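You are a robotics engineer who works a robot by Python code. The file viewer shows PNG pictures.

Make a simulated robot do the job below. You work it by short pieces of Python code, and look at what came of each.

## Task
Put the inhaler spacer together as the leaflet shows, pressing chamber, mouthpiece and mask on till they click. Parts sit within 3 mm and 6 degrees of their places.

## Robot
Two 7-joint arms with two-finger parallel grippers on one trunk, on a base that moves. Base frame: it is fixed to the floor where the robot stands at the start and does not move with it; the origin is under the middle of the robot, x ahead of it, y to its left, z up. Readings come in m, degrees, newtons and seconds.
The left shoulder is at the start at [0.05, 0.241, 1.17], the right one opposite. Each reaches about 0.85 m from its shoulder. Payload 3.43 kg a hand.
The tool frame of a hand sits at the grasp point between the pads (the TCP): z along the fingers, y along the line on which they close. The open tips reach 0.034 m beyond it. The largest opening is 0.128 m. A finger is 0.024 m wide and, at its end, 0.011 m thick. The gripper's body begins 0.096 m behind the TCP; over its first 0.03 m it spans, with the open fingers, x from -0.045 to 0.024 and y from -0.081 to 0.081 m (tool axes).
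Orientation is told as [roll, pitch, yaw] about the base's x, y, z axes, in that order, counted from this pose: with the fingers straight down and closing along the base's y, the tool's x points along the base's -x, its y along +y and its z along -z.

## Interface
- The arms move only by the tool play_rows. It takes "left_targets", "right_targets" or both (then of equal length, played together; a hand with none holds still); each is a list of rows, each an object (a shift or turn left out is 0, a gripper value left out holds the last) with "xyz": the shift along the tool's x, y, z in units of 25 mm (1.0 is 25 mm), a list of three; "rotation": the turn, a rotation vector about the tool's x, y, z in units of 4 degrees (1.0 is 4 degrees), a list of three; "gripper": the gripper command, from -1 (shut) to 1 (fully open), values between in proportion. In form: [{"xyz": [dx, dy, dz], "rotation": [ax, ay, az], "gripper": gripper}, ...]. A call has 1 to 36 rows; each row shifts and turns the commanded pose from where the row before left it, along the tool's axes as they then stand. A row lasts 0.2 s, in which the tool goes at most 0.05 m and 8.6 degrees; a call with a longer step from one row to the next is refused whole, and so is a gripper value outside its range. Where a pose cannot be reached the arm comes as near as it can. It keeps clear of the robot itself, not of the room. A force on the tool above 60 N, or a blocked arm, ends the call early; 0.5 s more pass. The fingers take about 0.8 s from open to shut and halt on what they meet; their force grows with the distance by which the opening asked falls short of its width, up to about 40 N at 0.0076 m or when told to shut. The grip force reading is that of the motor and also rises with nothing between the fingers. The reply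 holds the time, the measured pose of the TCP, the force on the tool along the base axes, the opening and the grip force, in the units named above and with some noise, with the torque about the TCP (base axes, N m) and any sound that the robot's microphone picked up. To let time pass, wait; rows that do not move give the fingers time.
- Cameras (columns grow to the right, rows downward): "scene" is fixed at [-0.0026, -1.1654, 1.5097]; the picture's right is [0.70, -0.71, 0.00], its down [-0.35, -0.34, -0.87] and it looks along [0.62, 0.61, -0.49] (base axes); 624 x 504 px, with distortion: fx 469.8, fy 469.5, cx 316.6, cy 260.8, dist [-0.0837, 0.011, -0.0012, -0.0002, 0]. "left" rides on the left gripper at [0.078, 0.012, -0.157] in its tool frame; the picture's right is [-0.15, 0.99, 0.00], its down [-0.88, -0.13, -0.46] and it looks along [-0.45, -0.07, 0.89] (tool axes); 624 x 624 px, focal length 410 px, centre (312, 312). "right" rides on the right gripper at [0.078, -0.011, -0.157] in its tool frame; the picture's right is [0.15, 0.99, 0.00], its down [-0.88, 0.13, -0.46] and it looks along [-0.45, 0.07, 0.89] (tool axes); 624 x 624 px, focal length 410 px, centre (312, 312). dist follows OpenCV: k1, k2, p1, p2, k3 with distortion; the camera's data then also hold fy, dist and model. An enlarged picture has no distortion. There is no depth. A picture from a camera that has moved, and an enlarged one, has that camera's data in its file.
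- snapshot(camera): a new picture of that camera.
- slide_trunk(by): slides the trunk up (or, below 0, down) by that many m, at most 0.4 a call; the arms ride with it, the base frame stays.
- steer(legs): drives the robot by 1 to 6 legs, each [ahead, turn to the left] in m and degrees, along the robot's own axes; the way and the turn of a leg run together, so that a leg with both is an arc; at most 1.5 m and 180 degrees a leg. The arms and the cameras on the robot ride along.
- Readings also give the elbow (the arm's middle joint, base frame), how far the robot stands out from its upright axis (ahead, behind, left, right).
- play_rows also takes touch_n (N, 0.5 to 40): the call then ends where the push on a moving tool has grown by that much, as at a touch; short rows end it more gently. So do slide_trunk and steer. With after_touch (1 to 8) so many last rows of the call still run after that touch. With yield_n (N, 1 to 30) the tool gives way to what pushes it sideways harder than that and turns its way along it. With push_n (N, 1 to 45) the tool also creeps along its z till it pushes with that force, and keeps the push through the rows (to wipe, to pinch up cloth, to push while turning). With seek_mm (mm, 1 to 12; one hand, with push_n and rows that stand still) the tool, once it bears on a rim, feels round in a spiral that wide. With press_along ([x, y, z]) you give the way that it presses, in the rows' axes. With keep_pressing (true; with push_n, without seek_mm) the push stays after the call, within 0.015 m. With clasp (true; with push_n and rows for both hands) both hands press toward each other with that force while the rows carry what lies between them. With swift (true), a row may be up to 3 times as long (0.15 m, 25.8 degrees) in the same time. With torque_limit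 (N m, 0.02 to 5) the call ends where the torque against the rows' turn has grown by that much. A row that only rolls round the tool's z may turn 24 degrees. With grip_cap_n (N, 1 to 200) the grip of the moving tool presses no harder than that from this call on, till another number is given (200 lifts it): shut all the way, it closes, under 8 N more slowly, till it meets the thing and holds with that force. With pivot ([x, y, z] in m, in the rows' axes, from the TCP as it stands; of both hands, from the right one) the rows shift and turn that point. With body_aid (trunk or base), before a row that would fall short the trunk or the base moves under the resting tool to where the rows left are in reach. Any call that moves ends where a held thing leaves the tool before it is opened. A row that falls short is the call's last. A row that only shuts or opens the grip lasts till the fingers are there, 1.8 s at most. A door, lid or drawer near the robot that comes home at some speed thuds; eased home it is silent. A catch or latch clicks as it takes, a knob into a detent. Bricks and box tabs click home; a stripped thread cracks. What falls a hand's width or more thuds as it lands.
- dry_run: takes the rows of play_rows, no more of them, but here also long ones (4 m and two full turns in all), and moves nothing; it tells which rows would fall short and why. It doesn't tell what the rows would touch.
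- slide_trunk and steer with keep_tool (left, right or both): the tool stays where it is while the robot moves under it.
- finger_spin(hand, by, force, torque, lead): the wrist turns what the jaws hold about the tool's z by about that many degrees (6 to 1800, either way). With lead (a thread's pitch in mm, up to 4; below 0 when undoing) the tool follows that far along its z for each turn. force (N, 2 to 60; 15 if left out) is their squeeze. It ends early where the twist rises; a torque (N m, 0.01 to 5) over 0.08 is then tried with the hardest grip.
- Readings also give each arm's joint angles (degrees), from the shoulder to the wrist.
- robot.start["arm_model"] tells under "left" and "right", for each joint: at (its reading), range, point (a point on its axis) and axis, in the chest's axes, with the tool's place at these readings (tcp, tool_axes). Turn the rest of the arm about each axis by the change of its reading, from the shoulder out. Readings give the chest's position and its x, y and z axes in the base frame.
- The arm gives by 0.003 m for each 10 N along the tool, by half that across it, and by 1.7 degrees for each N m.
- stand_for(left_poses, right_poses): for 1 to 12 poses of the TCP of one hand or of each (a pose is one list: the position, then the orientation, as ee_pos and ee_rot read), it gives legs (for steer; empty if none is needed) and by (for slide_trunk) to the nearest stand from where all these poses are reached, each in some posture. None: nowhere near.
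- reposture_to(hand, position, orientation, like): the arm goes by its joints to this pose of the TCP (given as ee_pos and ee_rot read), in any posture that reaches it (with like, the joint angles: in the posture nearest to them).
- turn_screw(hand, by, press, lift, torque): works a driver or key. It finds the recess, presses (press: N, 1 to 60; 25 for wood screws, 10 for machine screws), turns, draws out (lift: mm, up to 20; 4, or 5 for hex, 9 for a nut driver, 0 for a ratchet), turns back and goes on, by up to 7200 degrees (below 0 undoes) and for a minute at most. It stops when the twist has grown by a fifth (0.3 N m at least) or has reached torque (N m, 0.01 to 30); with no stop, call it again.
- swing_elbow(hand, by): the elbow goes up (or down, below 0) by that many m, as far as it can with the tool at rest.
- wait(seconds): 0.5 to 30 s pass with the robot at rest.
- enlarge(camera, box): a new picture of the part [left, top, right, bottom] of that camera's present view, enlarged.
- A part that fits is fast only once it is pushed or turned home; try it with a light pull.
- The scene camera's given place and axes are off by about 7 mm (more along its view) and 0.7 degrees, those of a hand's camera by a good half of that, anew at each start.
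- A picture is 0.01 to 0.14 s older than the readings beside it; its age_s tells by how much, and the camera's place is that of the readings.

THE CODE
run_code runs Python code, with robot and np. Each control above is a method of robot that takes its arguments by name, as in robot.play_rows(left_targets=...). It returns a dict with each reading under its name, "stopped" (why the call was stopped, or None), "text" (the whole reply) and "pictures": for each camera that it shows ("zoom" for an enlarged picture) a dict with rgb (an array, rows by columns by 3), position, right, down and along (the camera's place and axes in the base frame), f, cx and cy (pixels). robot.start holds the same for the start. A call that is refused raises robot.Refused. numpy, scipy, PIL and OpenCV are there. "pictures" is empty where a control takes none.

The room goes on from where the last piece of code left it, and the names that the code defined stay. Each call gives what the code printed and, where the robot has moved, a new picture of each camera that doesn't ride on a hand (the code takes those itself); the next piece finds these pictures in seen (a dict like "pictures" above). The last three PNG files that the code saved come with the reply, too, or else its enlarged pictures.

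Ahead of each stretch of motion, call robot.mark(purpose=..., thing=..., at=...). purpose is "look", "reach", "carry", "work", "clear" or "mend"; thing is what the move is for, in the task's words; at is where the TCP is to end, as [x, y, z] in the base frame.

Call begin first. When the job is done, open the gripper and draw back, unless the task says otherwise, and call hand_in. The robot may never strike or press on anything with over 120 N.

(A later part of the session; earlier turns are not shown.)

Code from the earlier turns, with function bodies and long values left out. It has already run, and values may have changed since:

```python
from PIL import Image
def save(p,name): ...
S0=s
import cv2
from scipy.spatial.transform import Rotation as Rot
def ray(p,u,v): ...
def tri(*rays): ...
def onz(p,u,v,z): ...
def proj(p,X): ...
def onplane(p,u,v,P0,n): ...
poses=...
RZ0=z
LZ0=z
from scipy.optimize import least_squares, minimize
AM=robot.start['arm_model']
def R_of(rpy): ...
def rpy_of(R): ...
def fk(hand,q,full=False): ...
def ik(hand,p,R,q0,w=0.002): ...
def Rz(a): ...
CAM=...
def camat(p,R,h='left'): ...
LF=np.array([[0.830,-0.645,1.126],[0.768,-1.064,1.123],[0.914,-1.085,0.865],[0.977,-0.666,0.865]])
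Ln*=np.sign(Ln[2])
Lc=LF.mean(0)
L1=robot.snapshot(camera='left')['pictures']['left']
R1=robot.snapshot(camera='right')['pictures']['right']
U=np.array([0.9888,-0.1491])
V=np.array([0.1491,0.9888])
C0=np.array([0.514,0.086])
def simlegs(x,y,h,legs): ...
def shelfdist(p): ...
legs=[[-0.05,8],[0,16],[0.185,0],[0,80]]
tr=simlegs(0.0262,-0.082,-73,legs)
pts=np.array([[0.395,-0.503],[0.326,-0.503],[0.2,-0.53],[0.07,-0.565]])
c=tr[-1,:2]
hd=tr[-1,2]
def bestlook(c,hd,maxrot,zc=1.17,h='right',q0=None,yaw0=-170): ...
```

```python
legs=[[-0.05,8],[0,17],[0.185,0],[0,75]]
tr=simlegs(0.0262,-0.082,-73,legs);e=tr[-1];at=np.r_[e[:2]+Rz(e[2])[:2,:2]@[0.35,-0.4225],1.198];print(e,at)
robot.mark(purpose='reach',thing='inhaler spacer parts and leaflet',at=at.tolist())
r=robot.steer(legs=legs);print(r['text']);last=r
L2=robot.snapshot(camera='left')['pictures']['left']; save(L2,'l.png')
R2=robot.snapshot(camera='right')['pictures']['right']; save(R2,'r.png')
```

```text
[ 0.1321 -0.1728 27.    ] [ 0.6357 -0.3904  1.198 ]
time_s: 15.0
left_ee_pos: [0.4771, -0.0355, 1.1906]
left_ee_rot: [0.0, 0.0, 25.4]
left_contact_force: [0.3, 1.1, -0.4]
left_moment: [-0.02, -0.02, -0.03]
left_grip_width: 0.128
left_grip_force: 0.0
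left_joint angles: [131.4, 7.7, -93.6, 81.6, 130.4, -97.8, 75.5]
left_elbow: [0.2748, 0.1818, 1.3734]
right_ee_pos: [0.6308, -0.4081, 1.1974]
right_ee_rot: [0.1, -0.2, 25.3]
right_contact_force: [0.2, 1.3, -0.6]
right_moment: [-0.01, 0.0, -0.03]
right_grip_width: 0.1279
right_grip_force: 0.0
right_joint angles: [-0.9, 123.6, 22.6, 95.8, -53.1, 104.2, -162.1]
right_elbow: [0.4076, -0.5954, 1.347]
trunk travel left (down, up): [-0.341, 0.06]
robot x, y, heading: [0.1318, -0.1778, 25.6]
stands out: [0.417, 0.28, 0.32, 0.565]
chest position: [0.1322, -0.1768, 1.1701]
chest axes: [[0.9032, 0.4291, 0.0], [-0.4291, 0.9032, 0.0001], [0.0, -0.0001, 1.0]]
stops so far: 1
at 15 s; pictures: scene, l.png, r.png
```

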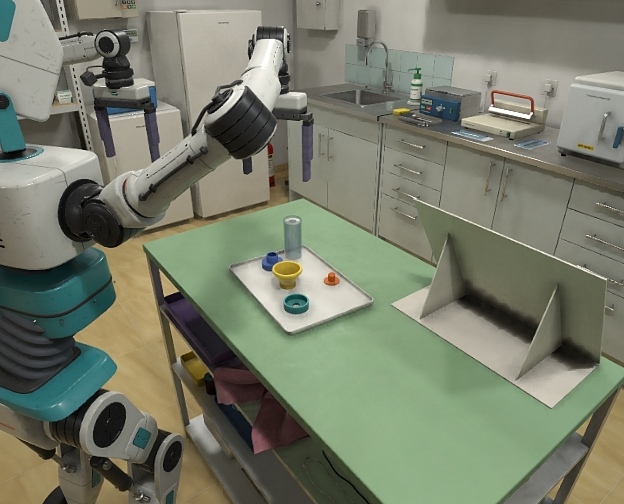

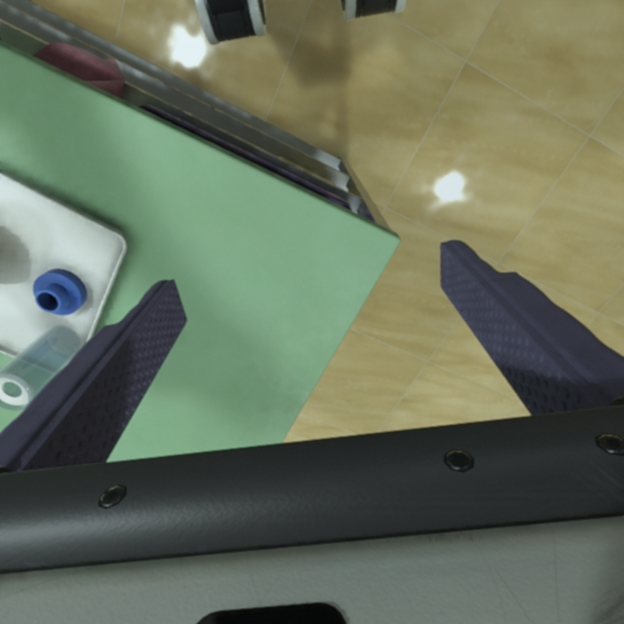

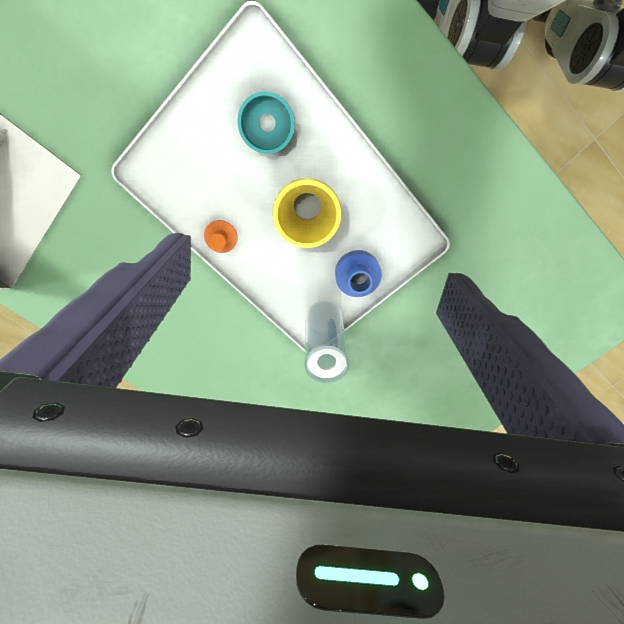

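```python
def zoom(cam,u,v,w=104,h=None):
    h=h or (w if cam!='scene' else w*504/624)
    H=504 if cam=='scene' else 624
    l=min(max(0,u-w/2),624-w);t=min(max(0,v-h/2),H-h)
    return robot.enlarge(camera=cam,box=[int(l),int(t),int(l+w),int(t+h)])['pictures']['zoom']
def mosaic(ps,name,cols=2):
    ims=[np.asarray(p['rgb'] if isinstance(p,dict) else p) for p in ps];H=max(i.shape[0] for i in ims);W=max(i.shape[1] for i in ims)
    rows=(len(ims)+cols-1)//cols;M=np.zeros((rows*H,cols*W,3),np.uint8)
    for k,i in enumerate(ims): M[k//cols*H:k//cols*H+i.shape[0],k%cols*W:k%cols*W+i.shape[1]]=i
    Image.fromarray(M).save(name)
A={n:zoom('right',u,v) for n,(u,v) in dict(teal=(267,123),mask=(307,213),valve=(221,237),blue=(358,274),chamber=(326,342)).items()}
stA=last
mosaic([A['teal'],A['mask'],A['valve'],A['blue']],'a.png')
LB=zoom('left',60,292);LC=zoom('left',45,368)
S={n:zoom('scene',u,v,w) for n,(u,v,w) in dict(teal=(296,303,70),mask=(287,274,70),valve=(332,279,70),blue=(272,261,70),chamber=(293,237,70)).items()}
mosaic([A['chamber'],LB,LC,S['chamber']],'b.png')
mosaic([S['teal'],S['mask'],S['valve'],S['blue']],'c.png')
for n in A: print(n,{k:v for k,v in A[n].items() if k!='rgb'})
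for n in S: print(n,S[n]['f'],S[n]['cx'],S[n]['cy'],S[n]['rgb'].shape)
```

```text
teal {'position': array([ 0.5643, -0.4513,  1.353 ]), 'right': array([-0.5546,  0.8322,  0.0001]), 'down': array([0.739 , 0.4924, 0.4599]), 'along': array([ 0.3826,  0.2551, -0.888 ]), 'f': 2460.7, 'cx': 582.0, 'cy': 1446.0, 'age_s': 0.046}
mask {'position': array([ 0.5643, -0.4513,  1.353 ]), 'right': array([-0.5546,  0.8322,  0.0001]), 'down': array([0.739 , 0.4924, 0.4599]), 'along': array([ 0.3826,  0.2551, -0.888 ]), 'f': 2460.7, 'cx': 342.0, 'cy': 906.0, 'age_s': 0.046}
valve {'position': array([ 0.5643, -0.4513,  1.353 ]), 'right': array([-0.5546,  0.8322,  0.0001]), 'down': array([0.739 , 0.4924, 0.4599]), 'along': array([ 0.3826,  0.2551, -0.888 ]), 'f': 2460.7, 'cx': 858.0, 'cy': 762.0, 'age_s': 0.046}
blue {'position': array([ 0.5643, -0.4513,  1.353 ]), 'right': array([-0.5546,  0.8322,  0.0001]), 'down': array([0.739 , 0.4924, 0.4599]), 'along': array([ 0.3826,  0.2551, -0.888 ]), 'f': 2460.7, 'cx': 36.0, 'cy': 540.0, 'age_s': 0.046}
chamber {'position': array([ 0.5643, -0.4513,  1.353 ]), 'right': array([-0.5546,  0.8322,  0.0001]), 'down': array([0.739 , 0.4924, 0.4599]), 'along': array([ 0.3826,  0.2551, -0.888 ]), 'f': 2460.7, 'cx': 228.0, 'cy': 132.0, 'age_s': 0.046}
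teal 4122.7 493.1 -116.0 (503, 624, 3)
mask 4135.4 573.1 139.4 (503, 624, 3)
valve 4135.4 175.9 95.2 (503, 624, 3)
blue 4129.0 704.6 253.7 (503, 624, 3)
chamber 4135.4 520.0 465.7 (503, 624, 3)
at 15 s; pictures: a.png, b.png, c.png
```

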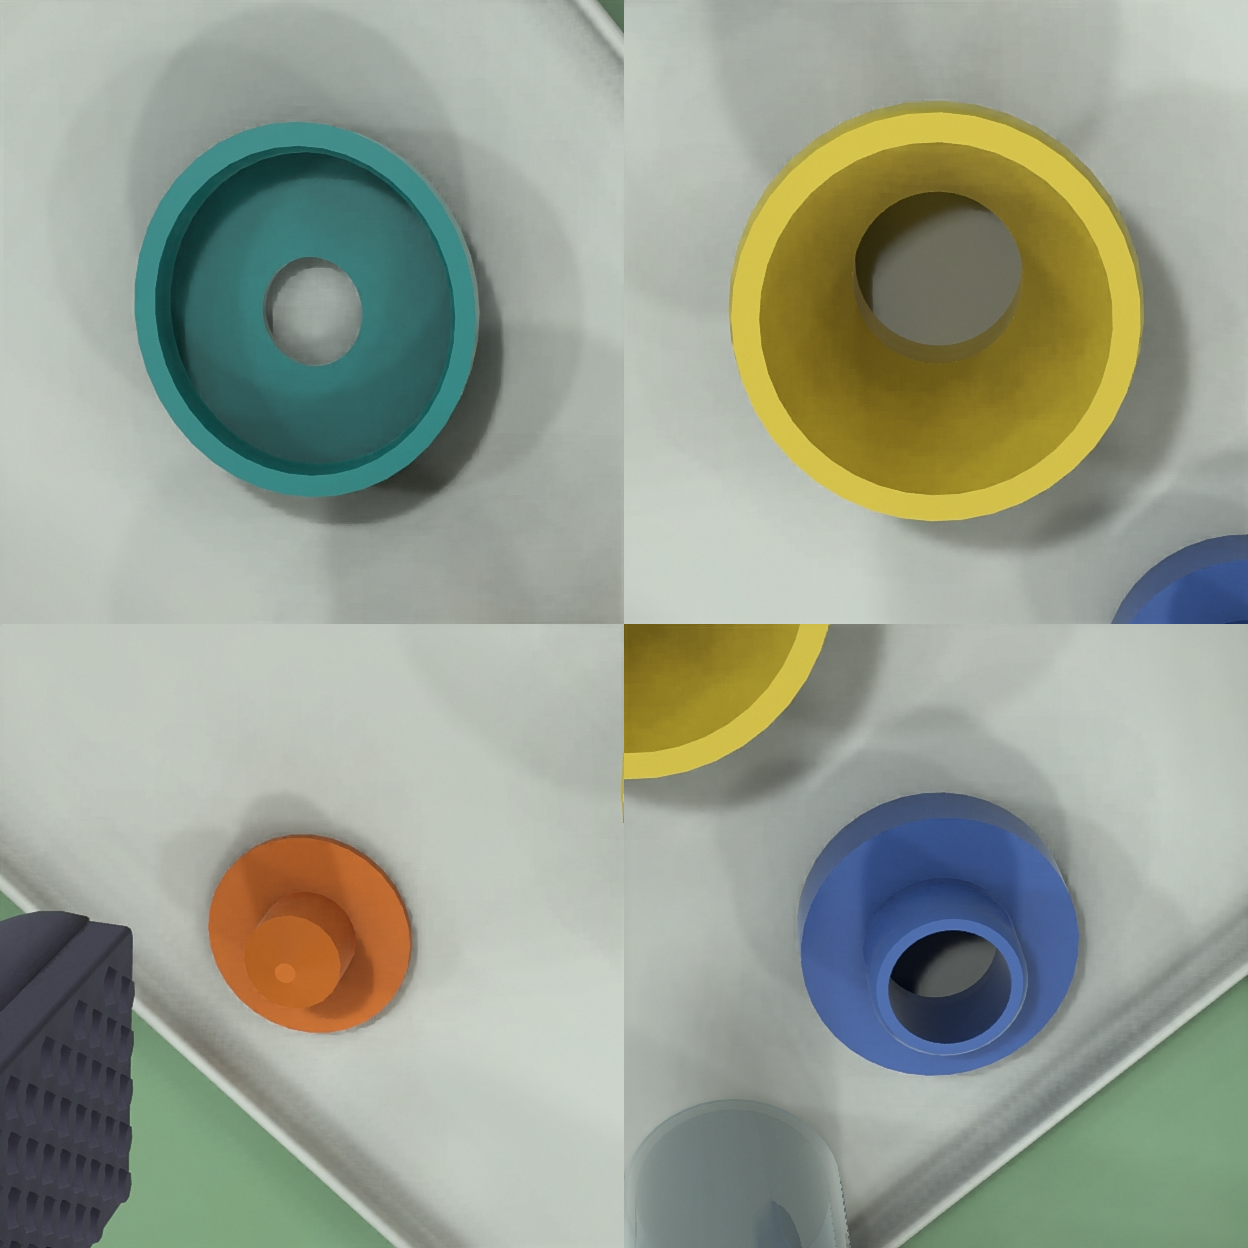

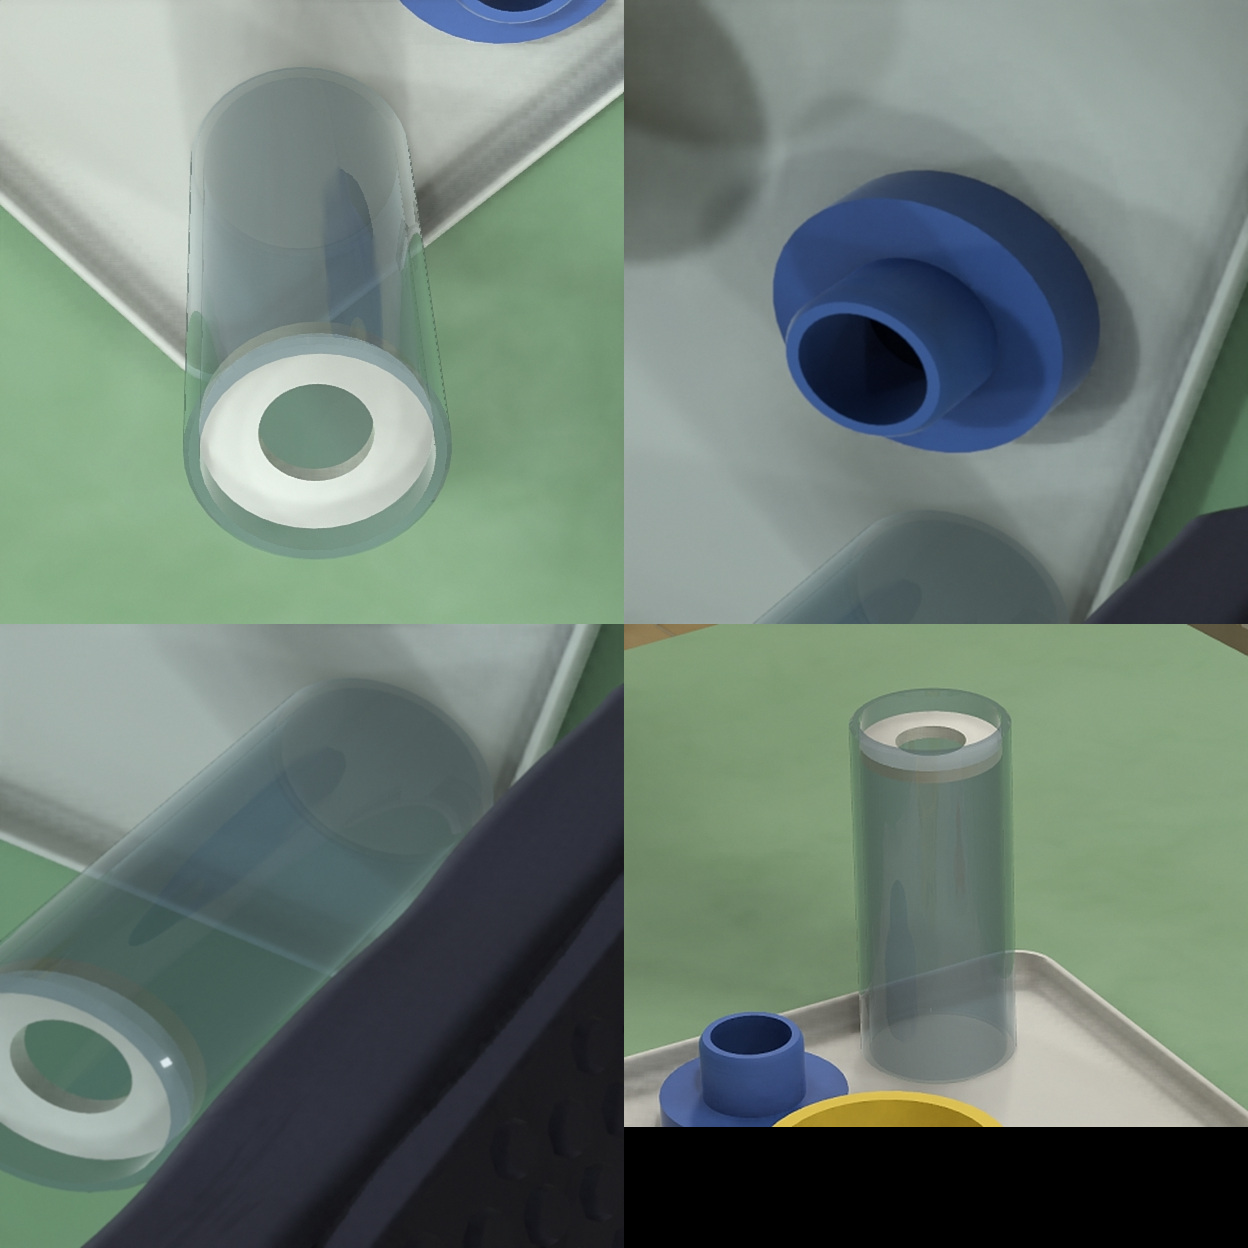

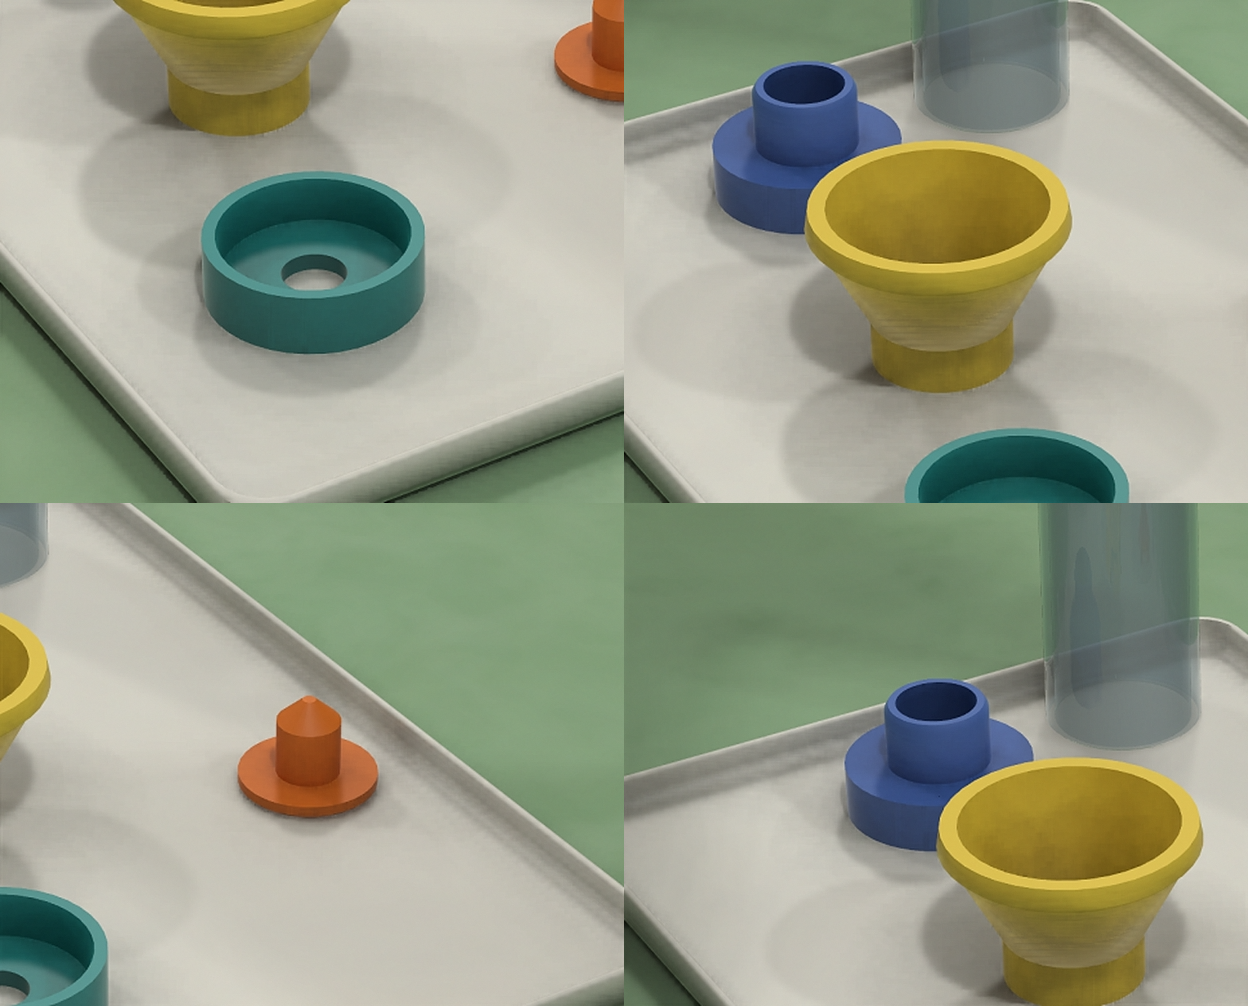

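```python
def meas(n=12,h='right'):
    ps=[];Rs=[]
    for i in range(n):
        p=robot.snapshot(camera=h)['pictures'][h]
        ps.append(p['position']);Rs.append(np.array([p['right'],p['down'],p['along']]).T)
    return np.mean(ps,0),Rot.from_matrix(np.array(Rs)).mean().as_matrix(),np.std(ps,0)
s=robot.snapshot(camera='right');print([k for k in s.keys()],s['text'])
mA=meas(6);print(mA)
c=np.array([0.132,-0.177]);hd=25.4
pl,Rl,ql=bestlook(c,hd,35,1.17,yaw0=-160)
pl,Rl,ql=bestlook(c,hd,42,1.17,yaw0=-160)
def rows_from(p0,R0,poses,grips=None):
    rows=[];p=np.array(p0,float);R=R0
    for i,(pp,RR) in enumerate(poses):
        row={'xyz':(R.T@(pp-p)/0.025).tolist(),'rotation':(np.degrees(Rot.from_matrix(R.T@RR).as_rotvec())/4).tolist()}
        if grips is not None and grips[i] is not None: row['gripper']=float(grips[i])
        rows.append(row);p=pp;R=RR
    return rows
def ease(n,k=3):
    w=np.array([min(1,(i+0.7)/k,(n-i-0.3)/k) for i in range(n)]);return np.cumsum(w)/w.sum()
```

```text
['stopped', 'text', 'taken', 'pictures'] taken
(array([ 0.5643, -0.4513,  1.353 ]), array([[-0.5546,  0.739 ,  0.3826],
       [ 0.8321,  0.4924,  0.2551],
       [ 0.0001,  0.4599, -0.888 ]]), array([0., 0., 0.]))
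35 ang 18.0 p [ 0.7829 -0.6835  1.2463] rpy [ 22.   8. 174.] cam [ 0.8464 -0.622   1.3981] q [-33. 134.  11.  25. -69.  99. -12.] [[176.0, 179.0], [608.0, 230.0], [466.0, 99.0], [155.0, 14.0]]
42 ang 19.9 p [ 0.7993 -0.713   1.2107] rpy [ 28.   9. 172.] cam [ 0.8677 -0.6387  1.3545] q [-38. 133.  10.  25. -71.  93.  -8.] [[105.0, 229.0], [578.0, 228.0], [421.0, 92.0], [68.0, 15.0]]
at 15 s; pictures: none, as the robot has not moved
```

```python
cur_p=np.array(last['right_ee_pos']);cur_e=np.array([0,-0.1,25.35]);cur_R=R_of(cur_e)
def line(p0,e0,p1,e1,n,k=3):
    return [(p0+(np.array(p1)-p0)*s,R_of(e0+(np.array(e1)-e0)*s)) for s in ease(n,k)]
tp=np.array([0.795,-0.695,1.235]);te=np.array([28,6,-182.])
print(proj(camat(tp,R_of(te),'right'),LF))
path=line(cur_p,cur_e,tp,te,29)
rows=rows_from(cur_p,cur_R,path)
print(max(np.linalg.norm(r['rotation'])*4 for r in rows))
print('lowest tip',min((p+R@np.array([sx*0.012,sy*0.075,0.034]))[2] for p,R in path for sx in(-1,1) for sy in(-1,1)))
print(robot.dry_run(right_targets=rows)['text'])
```

```text
[[140.9332 189.2926]
 [557.0709 251.4973]
 [428.7688 110.0539]
 [110.2743  -8.3847]]
8.028623190472084
lowest tip 1.1633990566073955
every row is in reach
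at 15 s; pictures: scene
```

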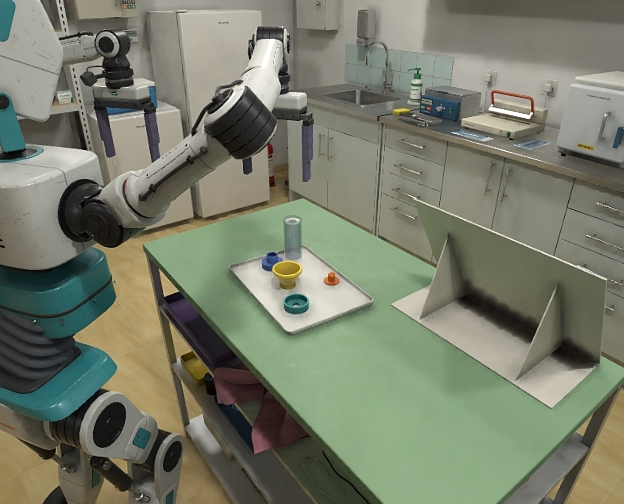

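```python
tp=np.array([0.795,-0.695,1.24]);te=np.array([29,4,-182.])
rows=rows_from(cur_p,cur_R,line(cur_p,cur_e,tp,te,29))
print(robot.dry_run(right_targets=rows)['text'])
robot.mark(purpose='look',thing='leaflet',at=tp.tolist())
r=robot.play_rows(right_targets=rows);last=r;print(r['text']);print(r['pictures'].keys())
cur_p=tp;cur_e=te;cur_R=R_of(te)
R3=robot.snapshot(camera='right')['pictures']['right']; save(R3,'r.png');st3=r
```

```text
every row is in reach
time_s: 21.3
left_ee_pos: [0.4768, -0.0353, 1.1908]
left_ee_rot: [0.0, 0.0, 25.4]
left_contact_force: [0.0, -0.8, -0.3]
left_moment: [0.01, 0.0, -0.01]
left_grip_width: 0.128
left_grip_force: 0.2
left_joint angles: [131.4, 7.7, -93.6, 81.7, 130.4, -97.7, 75.5]
left_elbow: [0.2748, 0.1818, 1.3734]
right_ee_pos: [0.7954, -0.6952, 1.2404]
right_ee_rot: [28.9, 4.2, 178.1]
right_contact_force: [-0.3, 0.0, -0.3]
right_moment: [0.02, 0.02, -0.01]
right_grip_width: 0.1279
right_grip_force: 0.1
right_joint angles: [-42.3, 138.4, -1.8, 16.2, -56.7, 96.5, -21.0]
right_elbow: [0.5214, -0.4848, 1.3276]
right joints allow a turn about the tool's z of: [200.0, -150.0]
trunk travel left (down, up): [-0.341, 0.06]
robot x, y, heading: [0.1318, -0.1778, 25.6]
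stands out: [0.501, 0.28, 0.32, 0.83]
chest position: [0.1324, -0.177, 1.1713]
chest axes: [[0.9032, 0.4293, 0.0003], [-0.4293, 0.9032, -0.0001], [-0.0003, 0.0, 1.0]]
stops so far: 1
dict_keys([])
at 21 s; pictures: scene, r.png
```

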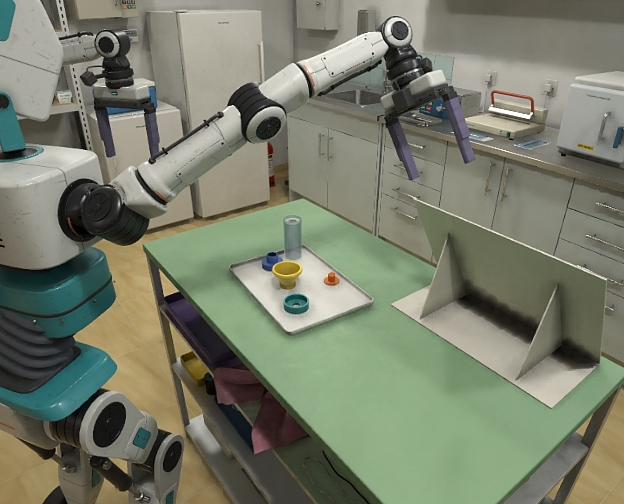

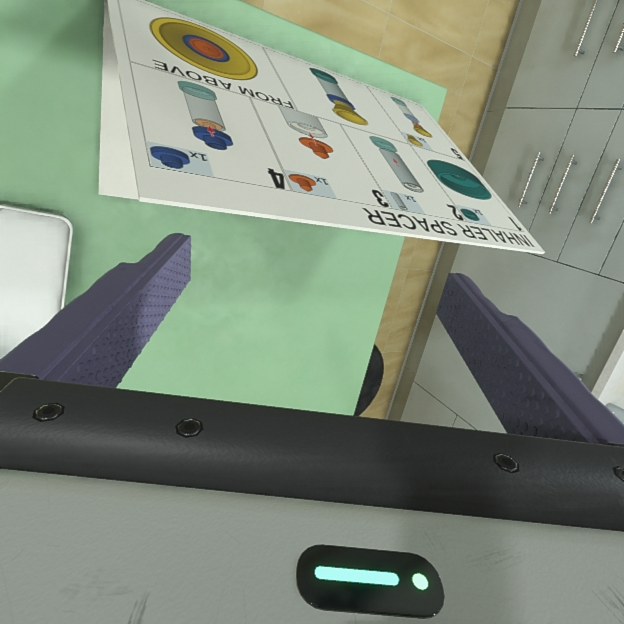

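```python
big=np.zeros((270*5,624*5,3),np.uint8)
for l in range(90,560,125):
    for t in (0,130):
        z=robot.enlarge(camera='right',box=[l,t,l+130,t+130])['pictures']['zoom']
        big[t*5:t*5+650,l*5:l*5+650]=cv2.resize(z['rgb'],(650,650),interpolation=cv2.INTER_CUBIC)
src=np.float32([[545,251],[138,197],[106,-28],[412,99]])*5
Hm=cv2.getPerspectiveTransform(src,np.float32([[20,20],[1480,20],[1480,1060],[20,1060]]))
Image.fromarray(cv2.warpPerspective(big,Hm,(1500,1080),flags=cv2.INTER_CUBIC)).save('a.png')
```

```text
at 21 s; pictures: a.png
```

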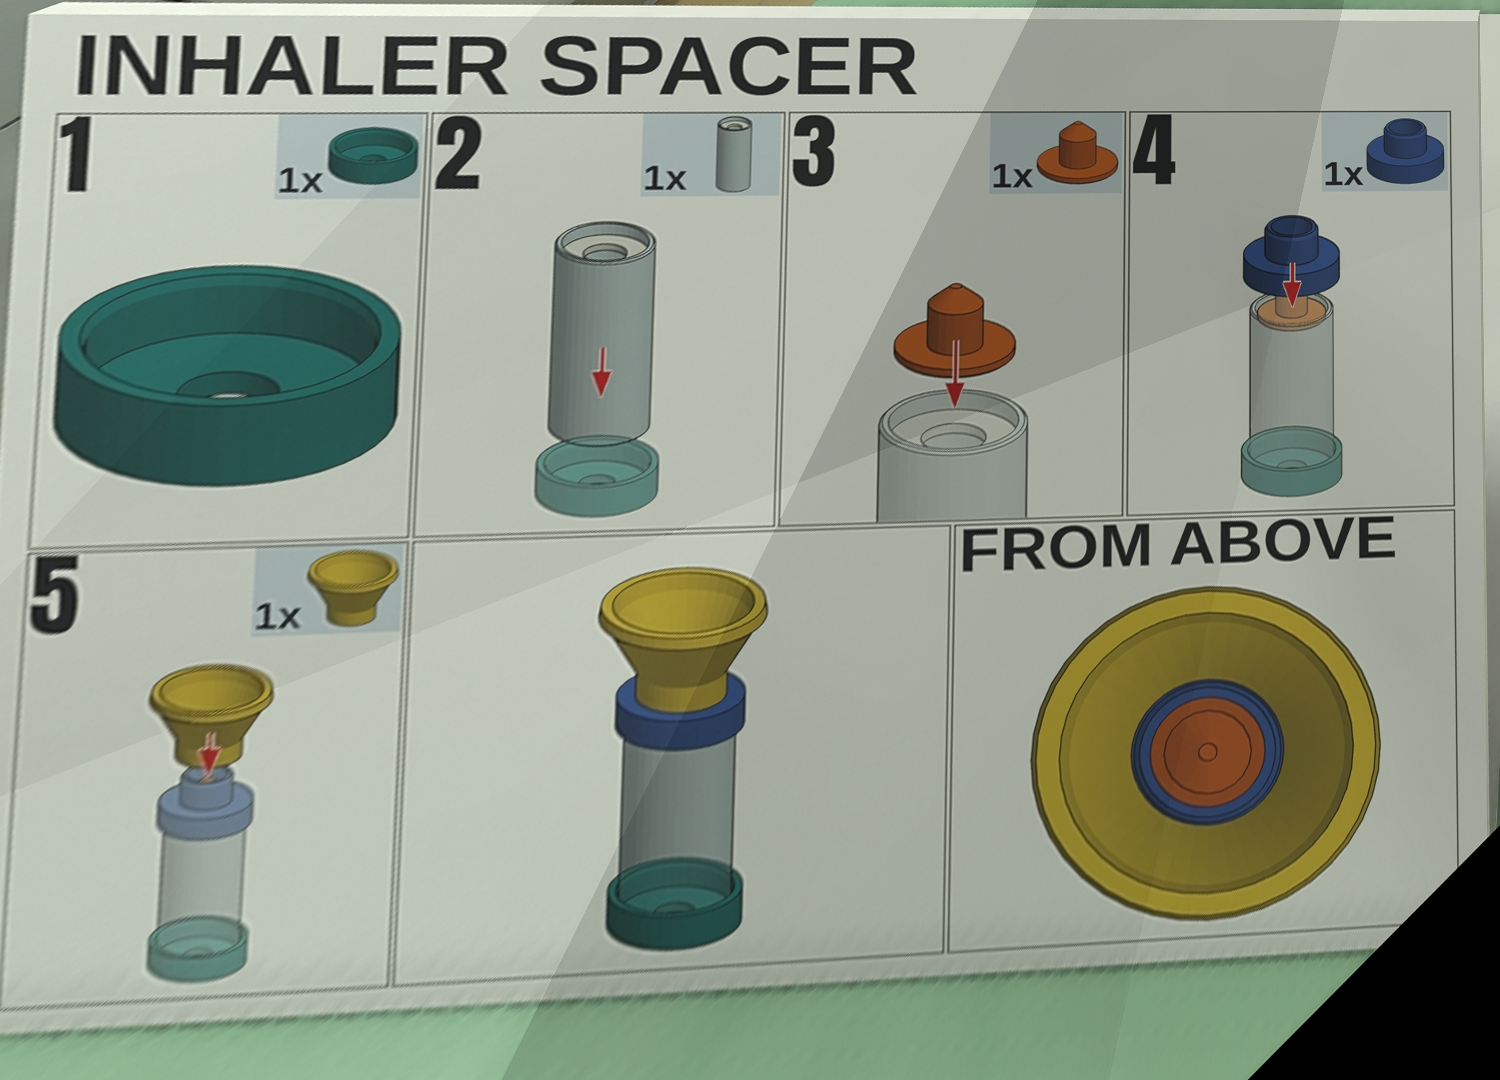

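```python
from scipy.ndimage import map_coordinates, gaussian_filter
TH=np.linspace(0,2*np.pi,180,endpoint=False)
def circ(c,r,th=TH): return np.array(c)+r*np.stack([np.cos(th),np.sin(th),0*th],-1)
def backz(p,uv,z):
    uv=np.atleast_2d(uv)
    d=np.outer((uv[:,0]-p['cx'])/p['f'],p['right'])+np.outer((uv[:,1]-p['cy'])/p['f'],p['down'])+p['along']
    return p['position']+d*((z-p['position'][2])/d[:,2])[:,None]
def edgefit(p,z,bbox=None,pts=None,init=None,keep=None,wins=(5,3,2),thr=2.0):
    if bbox is not None:
        c0=backz(p,[(bbox[0]+bbox[2])/2,(bbox[1]+bbox[3])/2],z)[0]
        def f(x):
            uv=proj(p,circ([x[0],x[1],z],x[2]));return np.r_[uv.min(0),uv.max(0)]-bbox
        x=least_squares(f,[c0[0],c0[1],0.02],x_scale=1e-3).x
    elif pts is not None:
        W=backz(p,np.array(pts,float),z)[:,:2];s=np.linalg.lstsq(np.c_[2*W,np.ones(len(W))],(W**2).sum(1),rcond=None)[0];x=np.r_[s[:2],np.sqrt(s[2]+s[:2]@s[:2])]
    else: x=np.array(init,float)
    im=gaussian_filter(p['rgb'].astype(float),(0.8,0.8,0));H,Wd=im.shape[:2]
    for w in wins:
        uv=proj(p,circ([x[0],x[1],z],x[2]));t=np.roll(uv,-1,0)-np.roll(uv,1,0);t/=np.linalg.norm(t,axis=1)[:,None];n=np.c_[t[:,1],-t[:,0]]
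        ss=np.arange(-w-1,w+1.01,0.25);Q=uv[:,None]+ss[None,:,None]*n[:,None]
        pr=np.stack([sum(map_coordinates(im[...,k],[Q[...,1]+o*t[:,None,1],Q[...,0]+o*t[:,None,0]],order=1,mode='nearest') for o in(-1.5,0,1.5))/3 for k in range(3)],-1)
        g=np.linalg.norm(pr[:,8:]-pr[:,:-8],axis=-1)/2;j=g.argmax(1);E=uv+ss[4:-4][j][:,None]*n
        ok=(g.max(1)>thr)&(j>0)&(j<g.shape[1]-1)&(E[:,0]>3)&(E[:,0]<Wd-3)&(E[:,1]>3)&(E[:,1]<H-3)
        if keep is not None: ok&=keep(E[:,0],E[:,1])
        E=E[ok];W=backz(p,E,z)[:,:2];sc=p['f']/np.linalg.norm(p['position']-[x[0],x[1],z])
        s=least_squares(lambda x:(np.linalg.norm(W-x[:2],axis=1)-x[2])*sc,x,loss='cauchy',f_scale=0.7,x_scale=1e-3);x=s.x
    good=abs(s.fun)<1.5
    return x,E[good],s.fun[good].std()
OBS=[]
def add(view,cam,p,name,z,**k):
    x,E,sd=edgefit(p,z,**k)
    OBS[:]=[o for o in OBS if not(o['view']==view and o['name']==name)]
    OBS.append(dict(view=view,cam=cam,p=p,name=name,E=E,x=x,z=z));print(view,name,x,len(E),round(sd,2));return x
def drawn(p):
    im=p['rgb'].copy()
    for o in OBS:
        if o['p'] is p:
            for e in o['E']: cv2.circle(im,(int(round(e[0])),int(round(e[1]))),1,(255,0,0),-1)
    return im
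zt=0.866
add('A','right',A['teal'],'teal.out',zt+.02,bbox=[135,122,476,497]);add('A','right',A['teal'],'teal.in',zt+.02,bbox=[155,146,455,475]);add('A','right',A['teal'],'teal.hole',zt+.005,bbox=[263,257,362,366])
add('A','right',A['mask'],'mask.in',zt+.045,bbox=[135,142,489,495]);add('A','right',A['mask'],'mask.out',zt+.045,bbox=[107,112,517,521])
add('A','right',A['valve'],'valve.fl',zt+.003,bbox=[208,213,410,409])
add('A','right',A['blue'],'blue.sk',zt+.017,bbox=[176,194,454,452]);add('A','right',A['blue'],'blue.in',zt+.039,bbox=[264,306,388,420])
add('A','right',A['chamber'],'ch.hole',zt+.103,bbox=[258,384,374,481]);add('A','right',A['chamber'],'ch.out',zt+.11,bbox=[183,333,452,559],keep=lambda u,v:v>440)
add('A','right',A['chamber'],'ch.bot',zt,pts=[(196,130),(300,67),(406,130)],keep=lambda u,v:v<140)
add('S','scene',S['teal'],'teal.out',zt+.02,bbox=[201,171,425,298]);add('S','scene',S['teal'],'teal.in',zt+.02,bbox=[215,178,411,290]);add('S','scene',S['teal'],'teal.hole',zt+.005,bbox=[281,254,347,293],keep=lambda u,v:v<280)
add('S','scene',S['teal'],'teal.bot',zt,pts=[(207,306),(314,353),(421,306)],keep=lambda u,v:v>298)
add('S','scene',S['mask'],'mask.in',zt+.045,bbox=[201,149,427,264]);add('S','scene',S['mask'],'mask.out',zt+.045,bbox=[184,141,444,274])
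add('S','scene',S['mask'],'mask.bot',zt,pts=[(250,365),(318,392),(386,365)],keep=lambda u,v:v>360)
add('S','scene',S['valve'],'valve.fl',zt+.003,bbox=[238,231,378,304],keep=lambda u,v:(v>260)|(abs(u-308)>36))
add('S','scene',S['valve'],'valve.bot',zt,pts=[(245,293),(308,313),(371,293)],keep=lambda u,v:v>288)
add('S','scene',S['blue'],'blue.in',zt+.039,bbox=[271,179,353,217]);add('S','scene',S['blue'],'blue.sk',zt+.017,bbox=[221,214,409,305],keep=lambda u,v:(u<258)|((u>370)&(v<250))|((v>280)&(u<315)))
add('S','scene',S['chamber'],'ch.hole',zt+.103,bbox=[271,102,342,131]);add('S','scene',S['chamber'],'ch.out',zt+.11,bbox=[225,64,387,132],keep=lambda u,v:v<98)
add('S','scene',S['chamber'],'ch.bot',zt,pts=[(242,436),(315,459),(389,433)],keep=lambda u,v:v>430)
add('L','left',LB,'blue.in',zt+.039,bbox=[174,313,304,424]);add('L','left',LB,'blue.sk',zt+.017,bbox=[149,198,438,452],keep=lambda u,v:(v<330)|(u>270))
add('L','left',LC,'ch.hole',zt+.103,bbox=[10,396,132,489])
add('R0','right',RZ0,'teal.out',zt+.02,bbox=[164,247,388,432]);add('R0','right',RZ0,'teal.in',zt+.02,bbox=[177,259,374,421])
add('L0','left',LZ0,'blue.in',zt+.039,bbox=[253,441,352,511]);add('L0','left',LZ0,'blue.sk',zt+.017,bbox=[218,335,441,500],keep=lambda u,v:(v<440)|(u>375))
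mosaic([drawn(p) for p in [A['teal'],A['mask'],A['valve'],A['blue'],A['chamber'],LB]],'a.png',3)
mosaic([drawn(p) for p in [S['teal'],S['mask'],S['valve'],S['blue'],S['chamber'],LC]],'b.png',3)
```

```text
A teal.out [ 0.6091 -0.4789  0.0294] 172 0.24
A teal.in [ 0.6091 -0.4789  0.0258] 180 0.15
A teal.hole [ 0.6093 -0.4789  0.0088] 171 0.33
A mask.in [ 0.6595 -0.3944  0.0318] 180 0.19
A mask.out [ 0.6595 -0.3944  0.0368] 173 0.26
A valve.fl [ 0.7488 -0.4614  0.0206] 145 0.66
A blue.sk [ 0.6936 -0.296   0.0285] 178 0.22
A blue.in [ 0.6928 -0.2968  0.0121] 180 0.12
A ch.hole [ 0.7734 -0.2921  0.0109] 176 0.18
A ch.out [ 0.7728 -0.2925  0.0249] 95 0.27
A ch.bot [ 0.7721 -0.2933  0.0246] 73 0.28
S teal.out [ 0.6209 -0.4814  0.0303] 177 0.58
S teal.in [ 0.6209 -0.4814  0.0266] 174 0.5
S teal.hole [ 0.623  -0.4791  0.0089] 114 0.22
S teal.bot [ 0.6226 -0.4796  0.03  ] 80 0.26
S mask.in [ 0.6802 -0.3857  0.0328] 180 0.61
S mask.out [ 0.6802 -0.3857  0.038 ] 176 0.73
S mask.bot [ 0.6739 -0.3928  0.0206] 81 0.22
S valve.fl [ 0.7673 -0.4598  0.0208] 142 0.38
S valve.bot [ 0.7647 -0.4626  0.0198] 55 0.67
S blue.in [ 0.708  -0.2937  0.0126] 180 0.31
S blue.sk [ 0.7102 -0.2911  0.0294] 94 0.5
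S ch.hole [ 0.8002 -0.2777  0.0112] 180 0.39
S ch.out [ 0.8006 -0.2772  0.0246] 87 0.43
S ch.bot [ 0.7911 -0.2876  0.0245] 69 0.74
L blue.in [ 0.6984 -0.298   0.0124] 180 0.15
L blue.sk [ 0.6997 -0.2989  0.0291] 148 0.26
L ch.hole [ 0.7853 -0.3015  0.0112] 180 0.15
R0 teal.out [ 0.6049 -0.4797  0.0295] 177 0.22
R0 teal.in [ 0.6049 -0.4797  0.0259] 180 0.32
L0 blue.in [ 0.6997 -0.302   0.0124] 180 0.15
L0 blue.sk [ 0.7013 -0.3031  0.0292] 131 0.27
at 21 s; pictures: a.png, b.png
```

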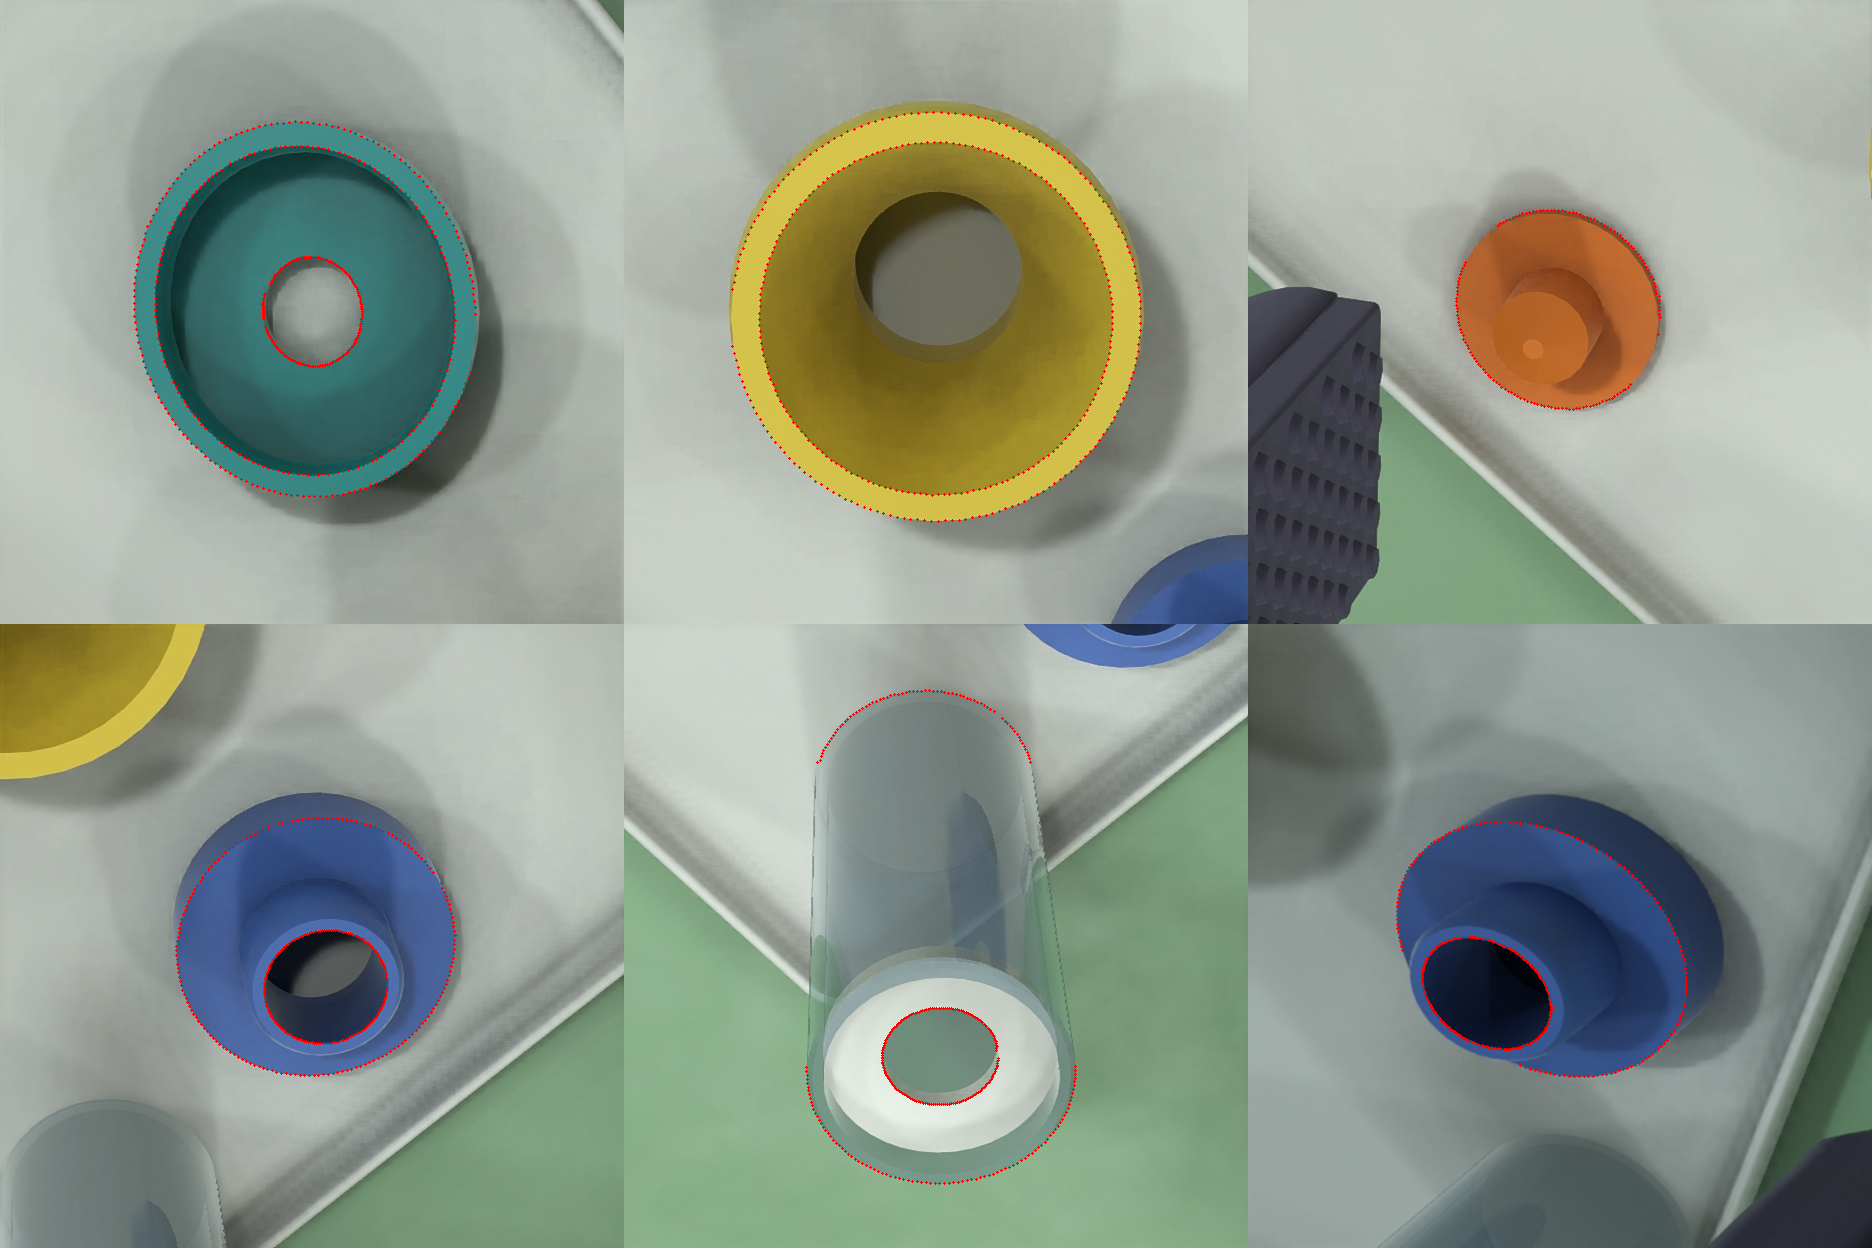

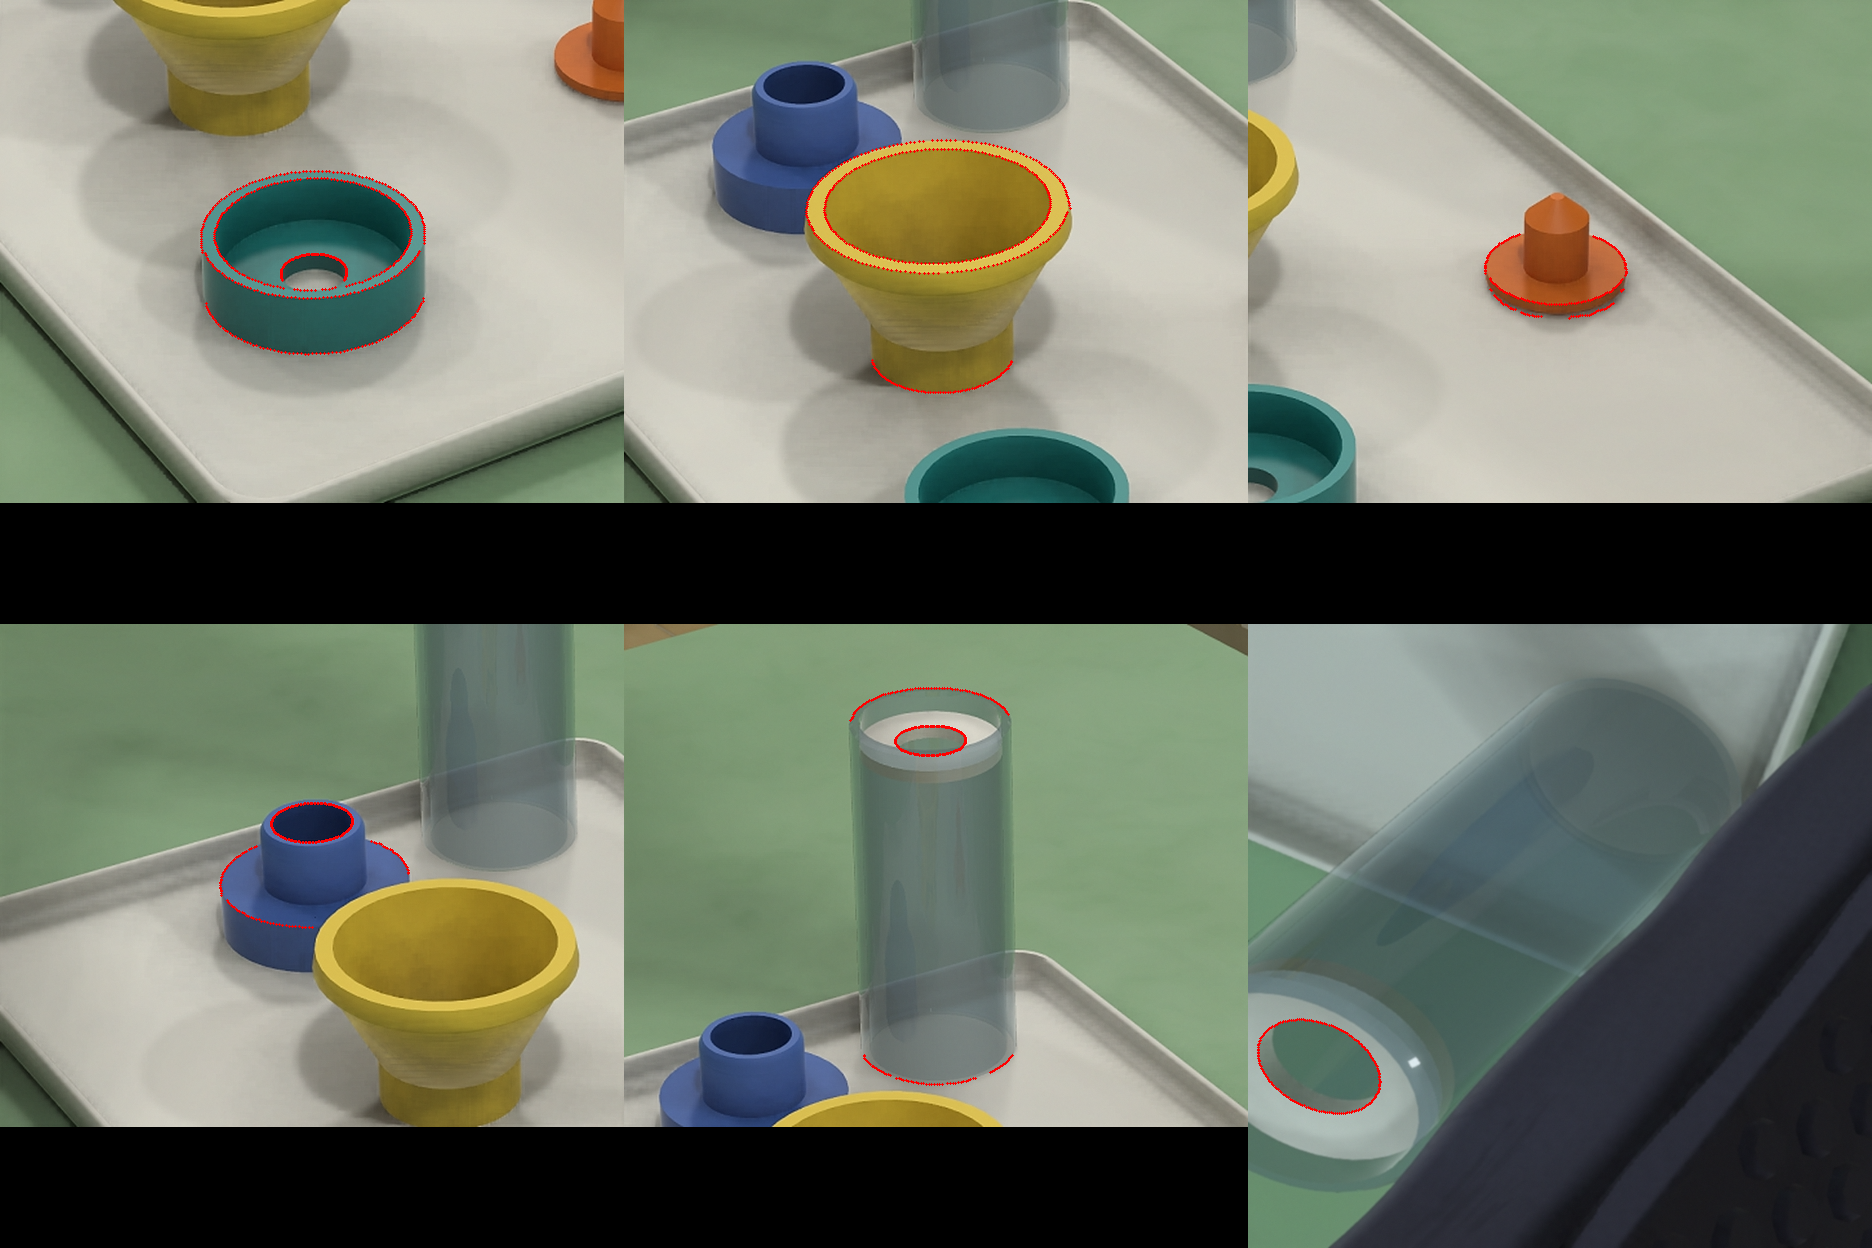

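```python
from math import comb
def gv(w): return float(np.clip(w/0.128*2-1,-1,1))
def bez(ctrl,n,k=3):
    ctrl=np.array(ctrl,float);m=len(ctrl)-1;t=np.linspace(0,1,400)
    B=sum(comb(m,i)*np.outer(t**i*(1-t)**(m-i),ctrl[i]) for i in range(m+1))
    L=np.r_[0,np.cumsum(np.linalg.norm(np.diff(B,axis=0),axis=1)+1e-12)];s=ease(n,k)
    return np.stack([np.interp(s*L[-1],L,B[:,j]) for j in range(3)],-1),s
LOG=[]
def brief(r):
    print('t',r['time_s'],'pos',r['right_ee_pos'],'rot',r['right_ee_rot'],'F',r['right_contact_force'],'M',r['right_moment'],'w',r['right_grip_width'],'gf',r['right_grip_force'],'q',r['right_joint angles'],'chest',r['chest position'])
    known=('time_s','left','right_','right joints','trunk travel','robot x','stands out','chest','stops so far')
    for l in r['text'].split('\n'):
        if not l.startswith(known) or 'mean' in l: print('  >>',l)
def go(tp,te=None,via=(),n=12,grip=None,dry=False,k=3,gstart=0,hold=0,**kw):
    global cur_p,cur_e,cur_R,last
    tp=np.array(tp,float);te=cur_e.copy() if te is None else np.array(te,float)
    Pp,s=bez([cur_p,*via,tp],n,k)
    poses=[(p,R_of(cur_e+(te-cur_e)*si)) for p,si in zip(Pp,s)];poses+=[poses[-1]]*hold
    rows=rows_from(cur_p,cur_R,poses,None if grip is None else [None if i<gstart else grip for i in range(len(poses))])
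    if dry: print(robot.dry_run(right_targets=rows)['text'],'maxstep',max(np.linalg.norm(r['xyz'])*25 for r in rows));return
    r=robot.play_rows(right_targets=rows,**kw);last=r;brief(r)
    if r['stopped'] or 'push_n' in kw or 'yield_n' in kw: cur_p=np.array(r['right_ee_pos'])
    else: cur_p=tp
    cur_e=te;cur_R=R_of(te);LOG.append((tp,te,r));return r
tp=[0.777,-0.296,1.05];te=[0,0,-205]
go(tp,te,via=[[0.777,-0.34,1.24]],n=15,dry=True)
```

```text
every row is in reach maxstep 38.5686480215112
at 21 s; pictures: scene
```

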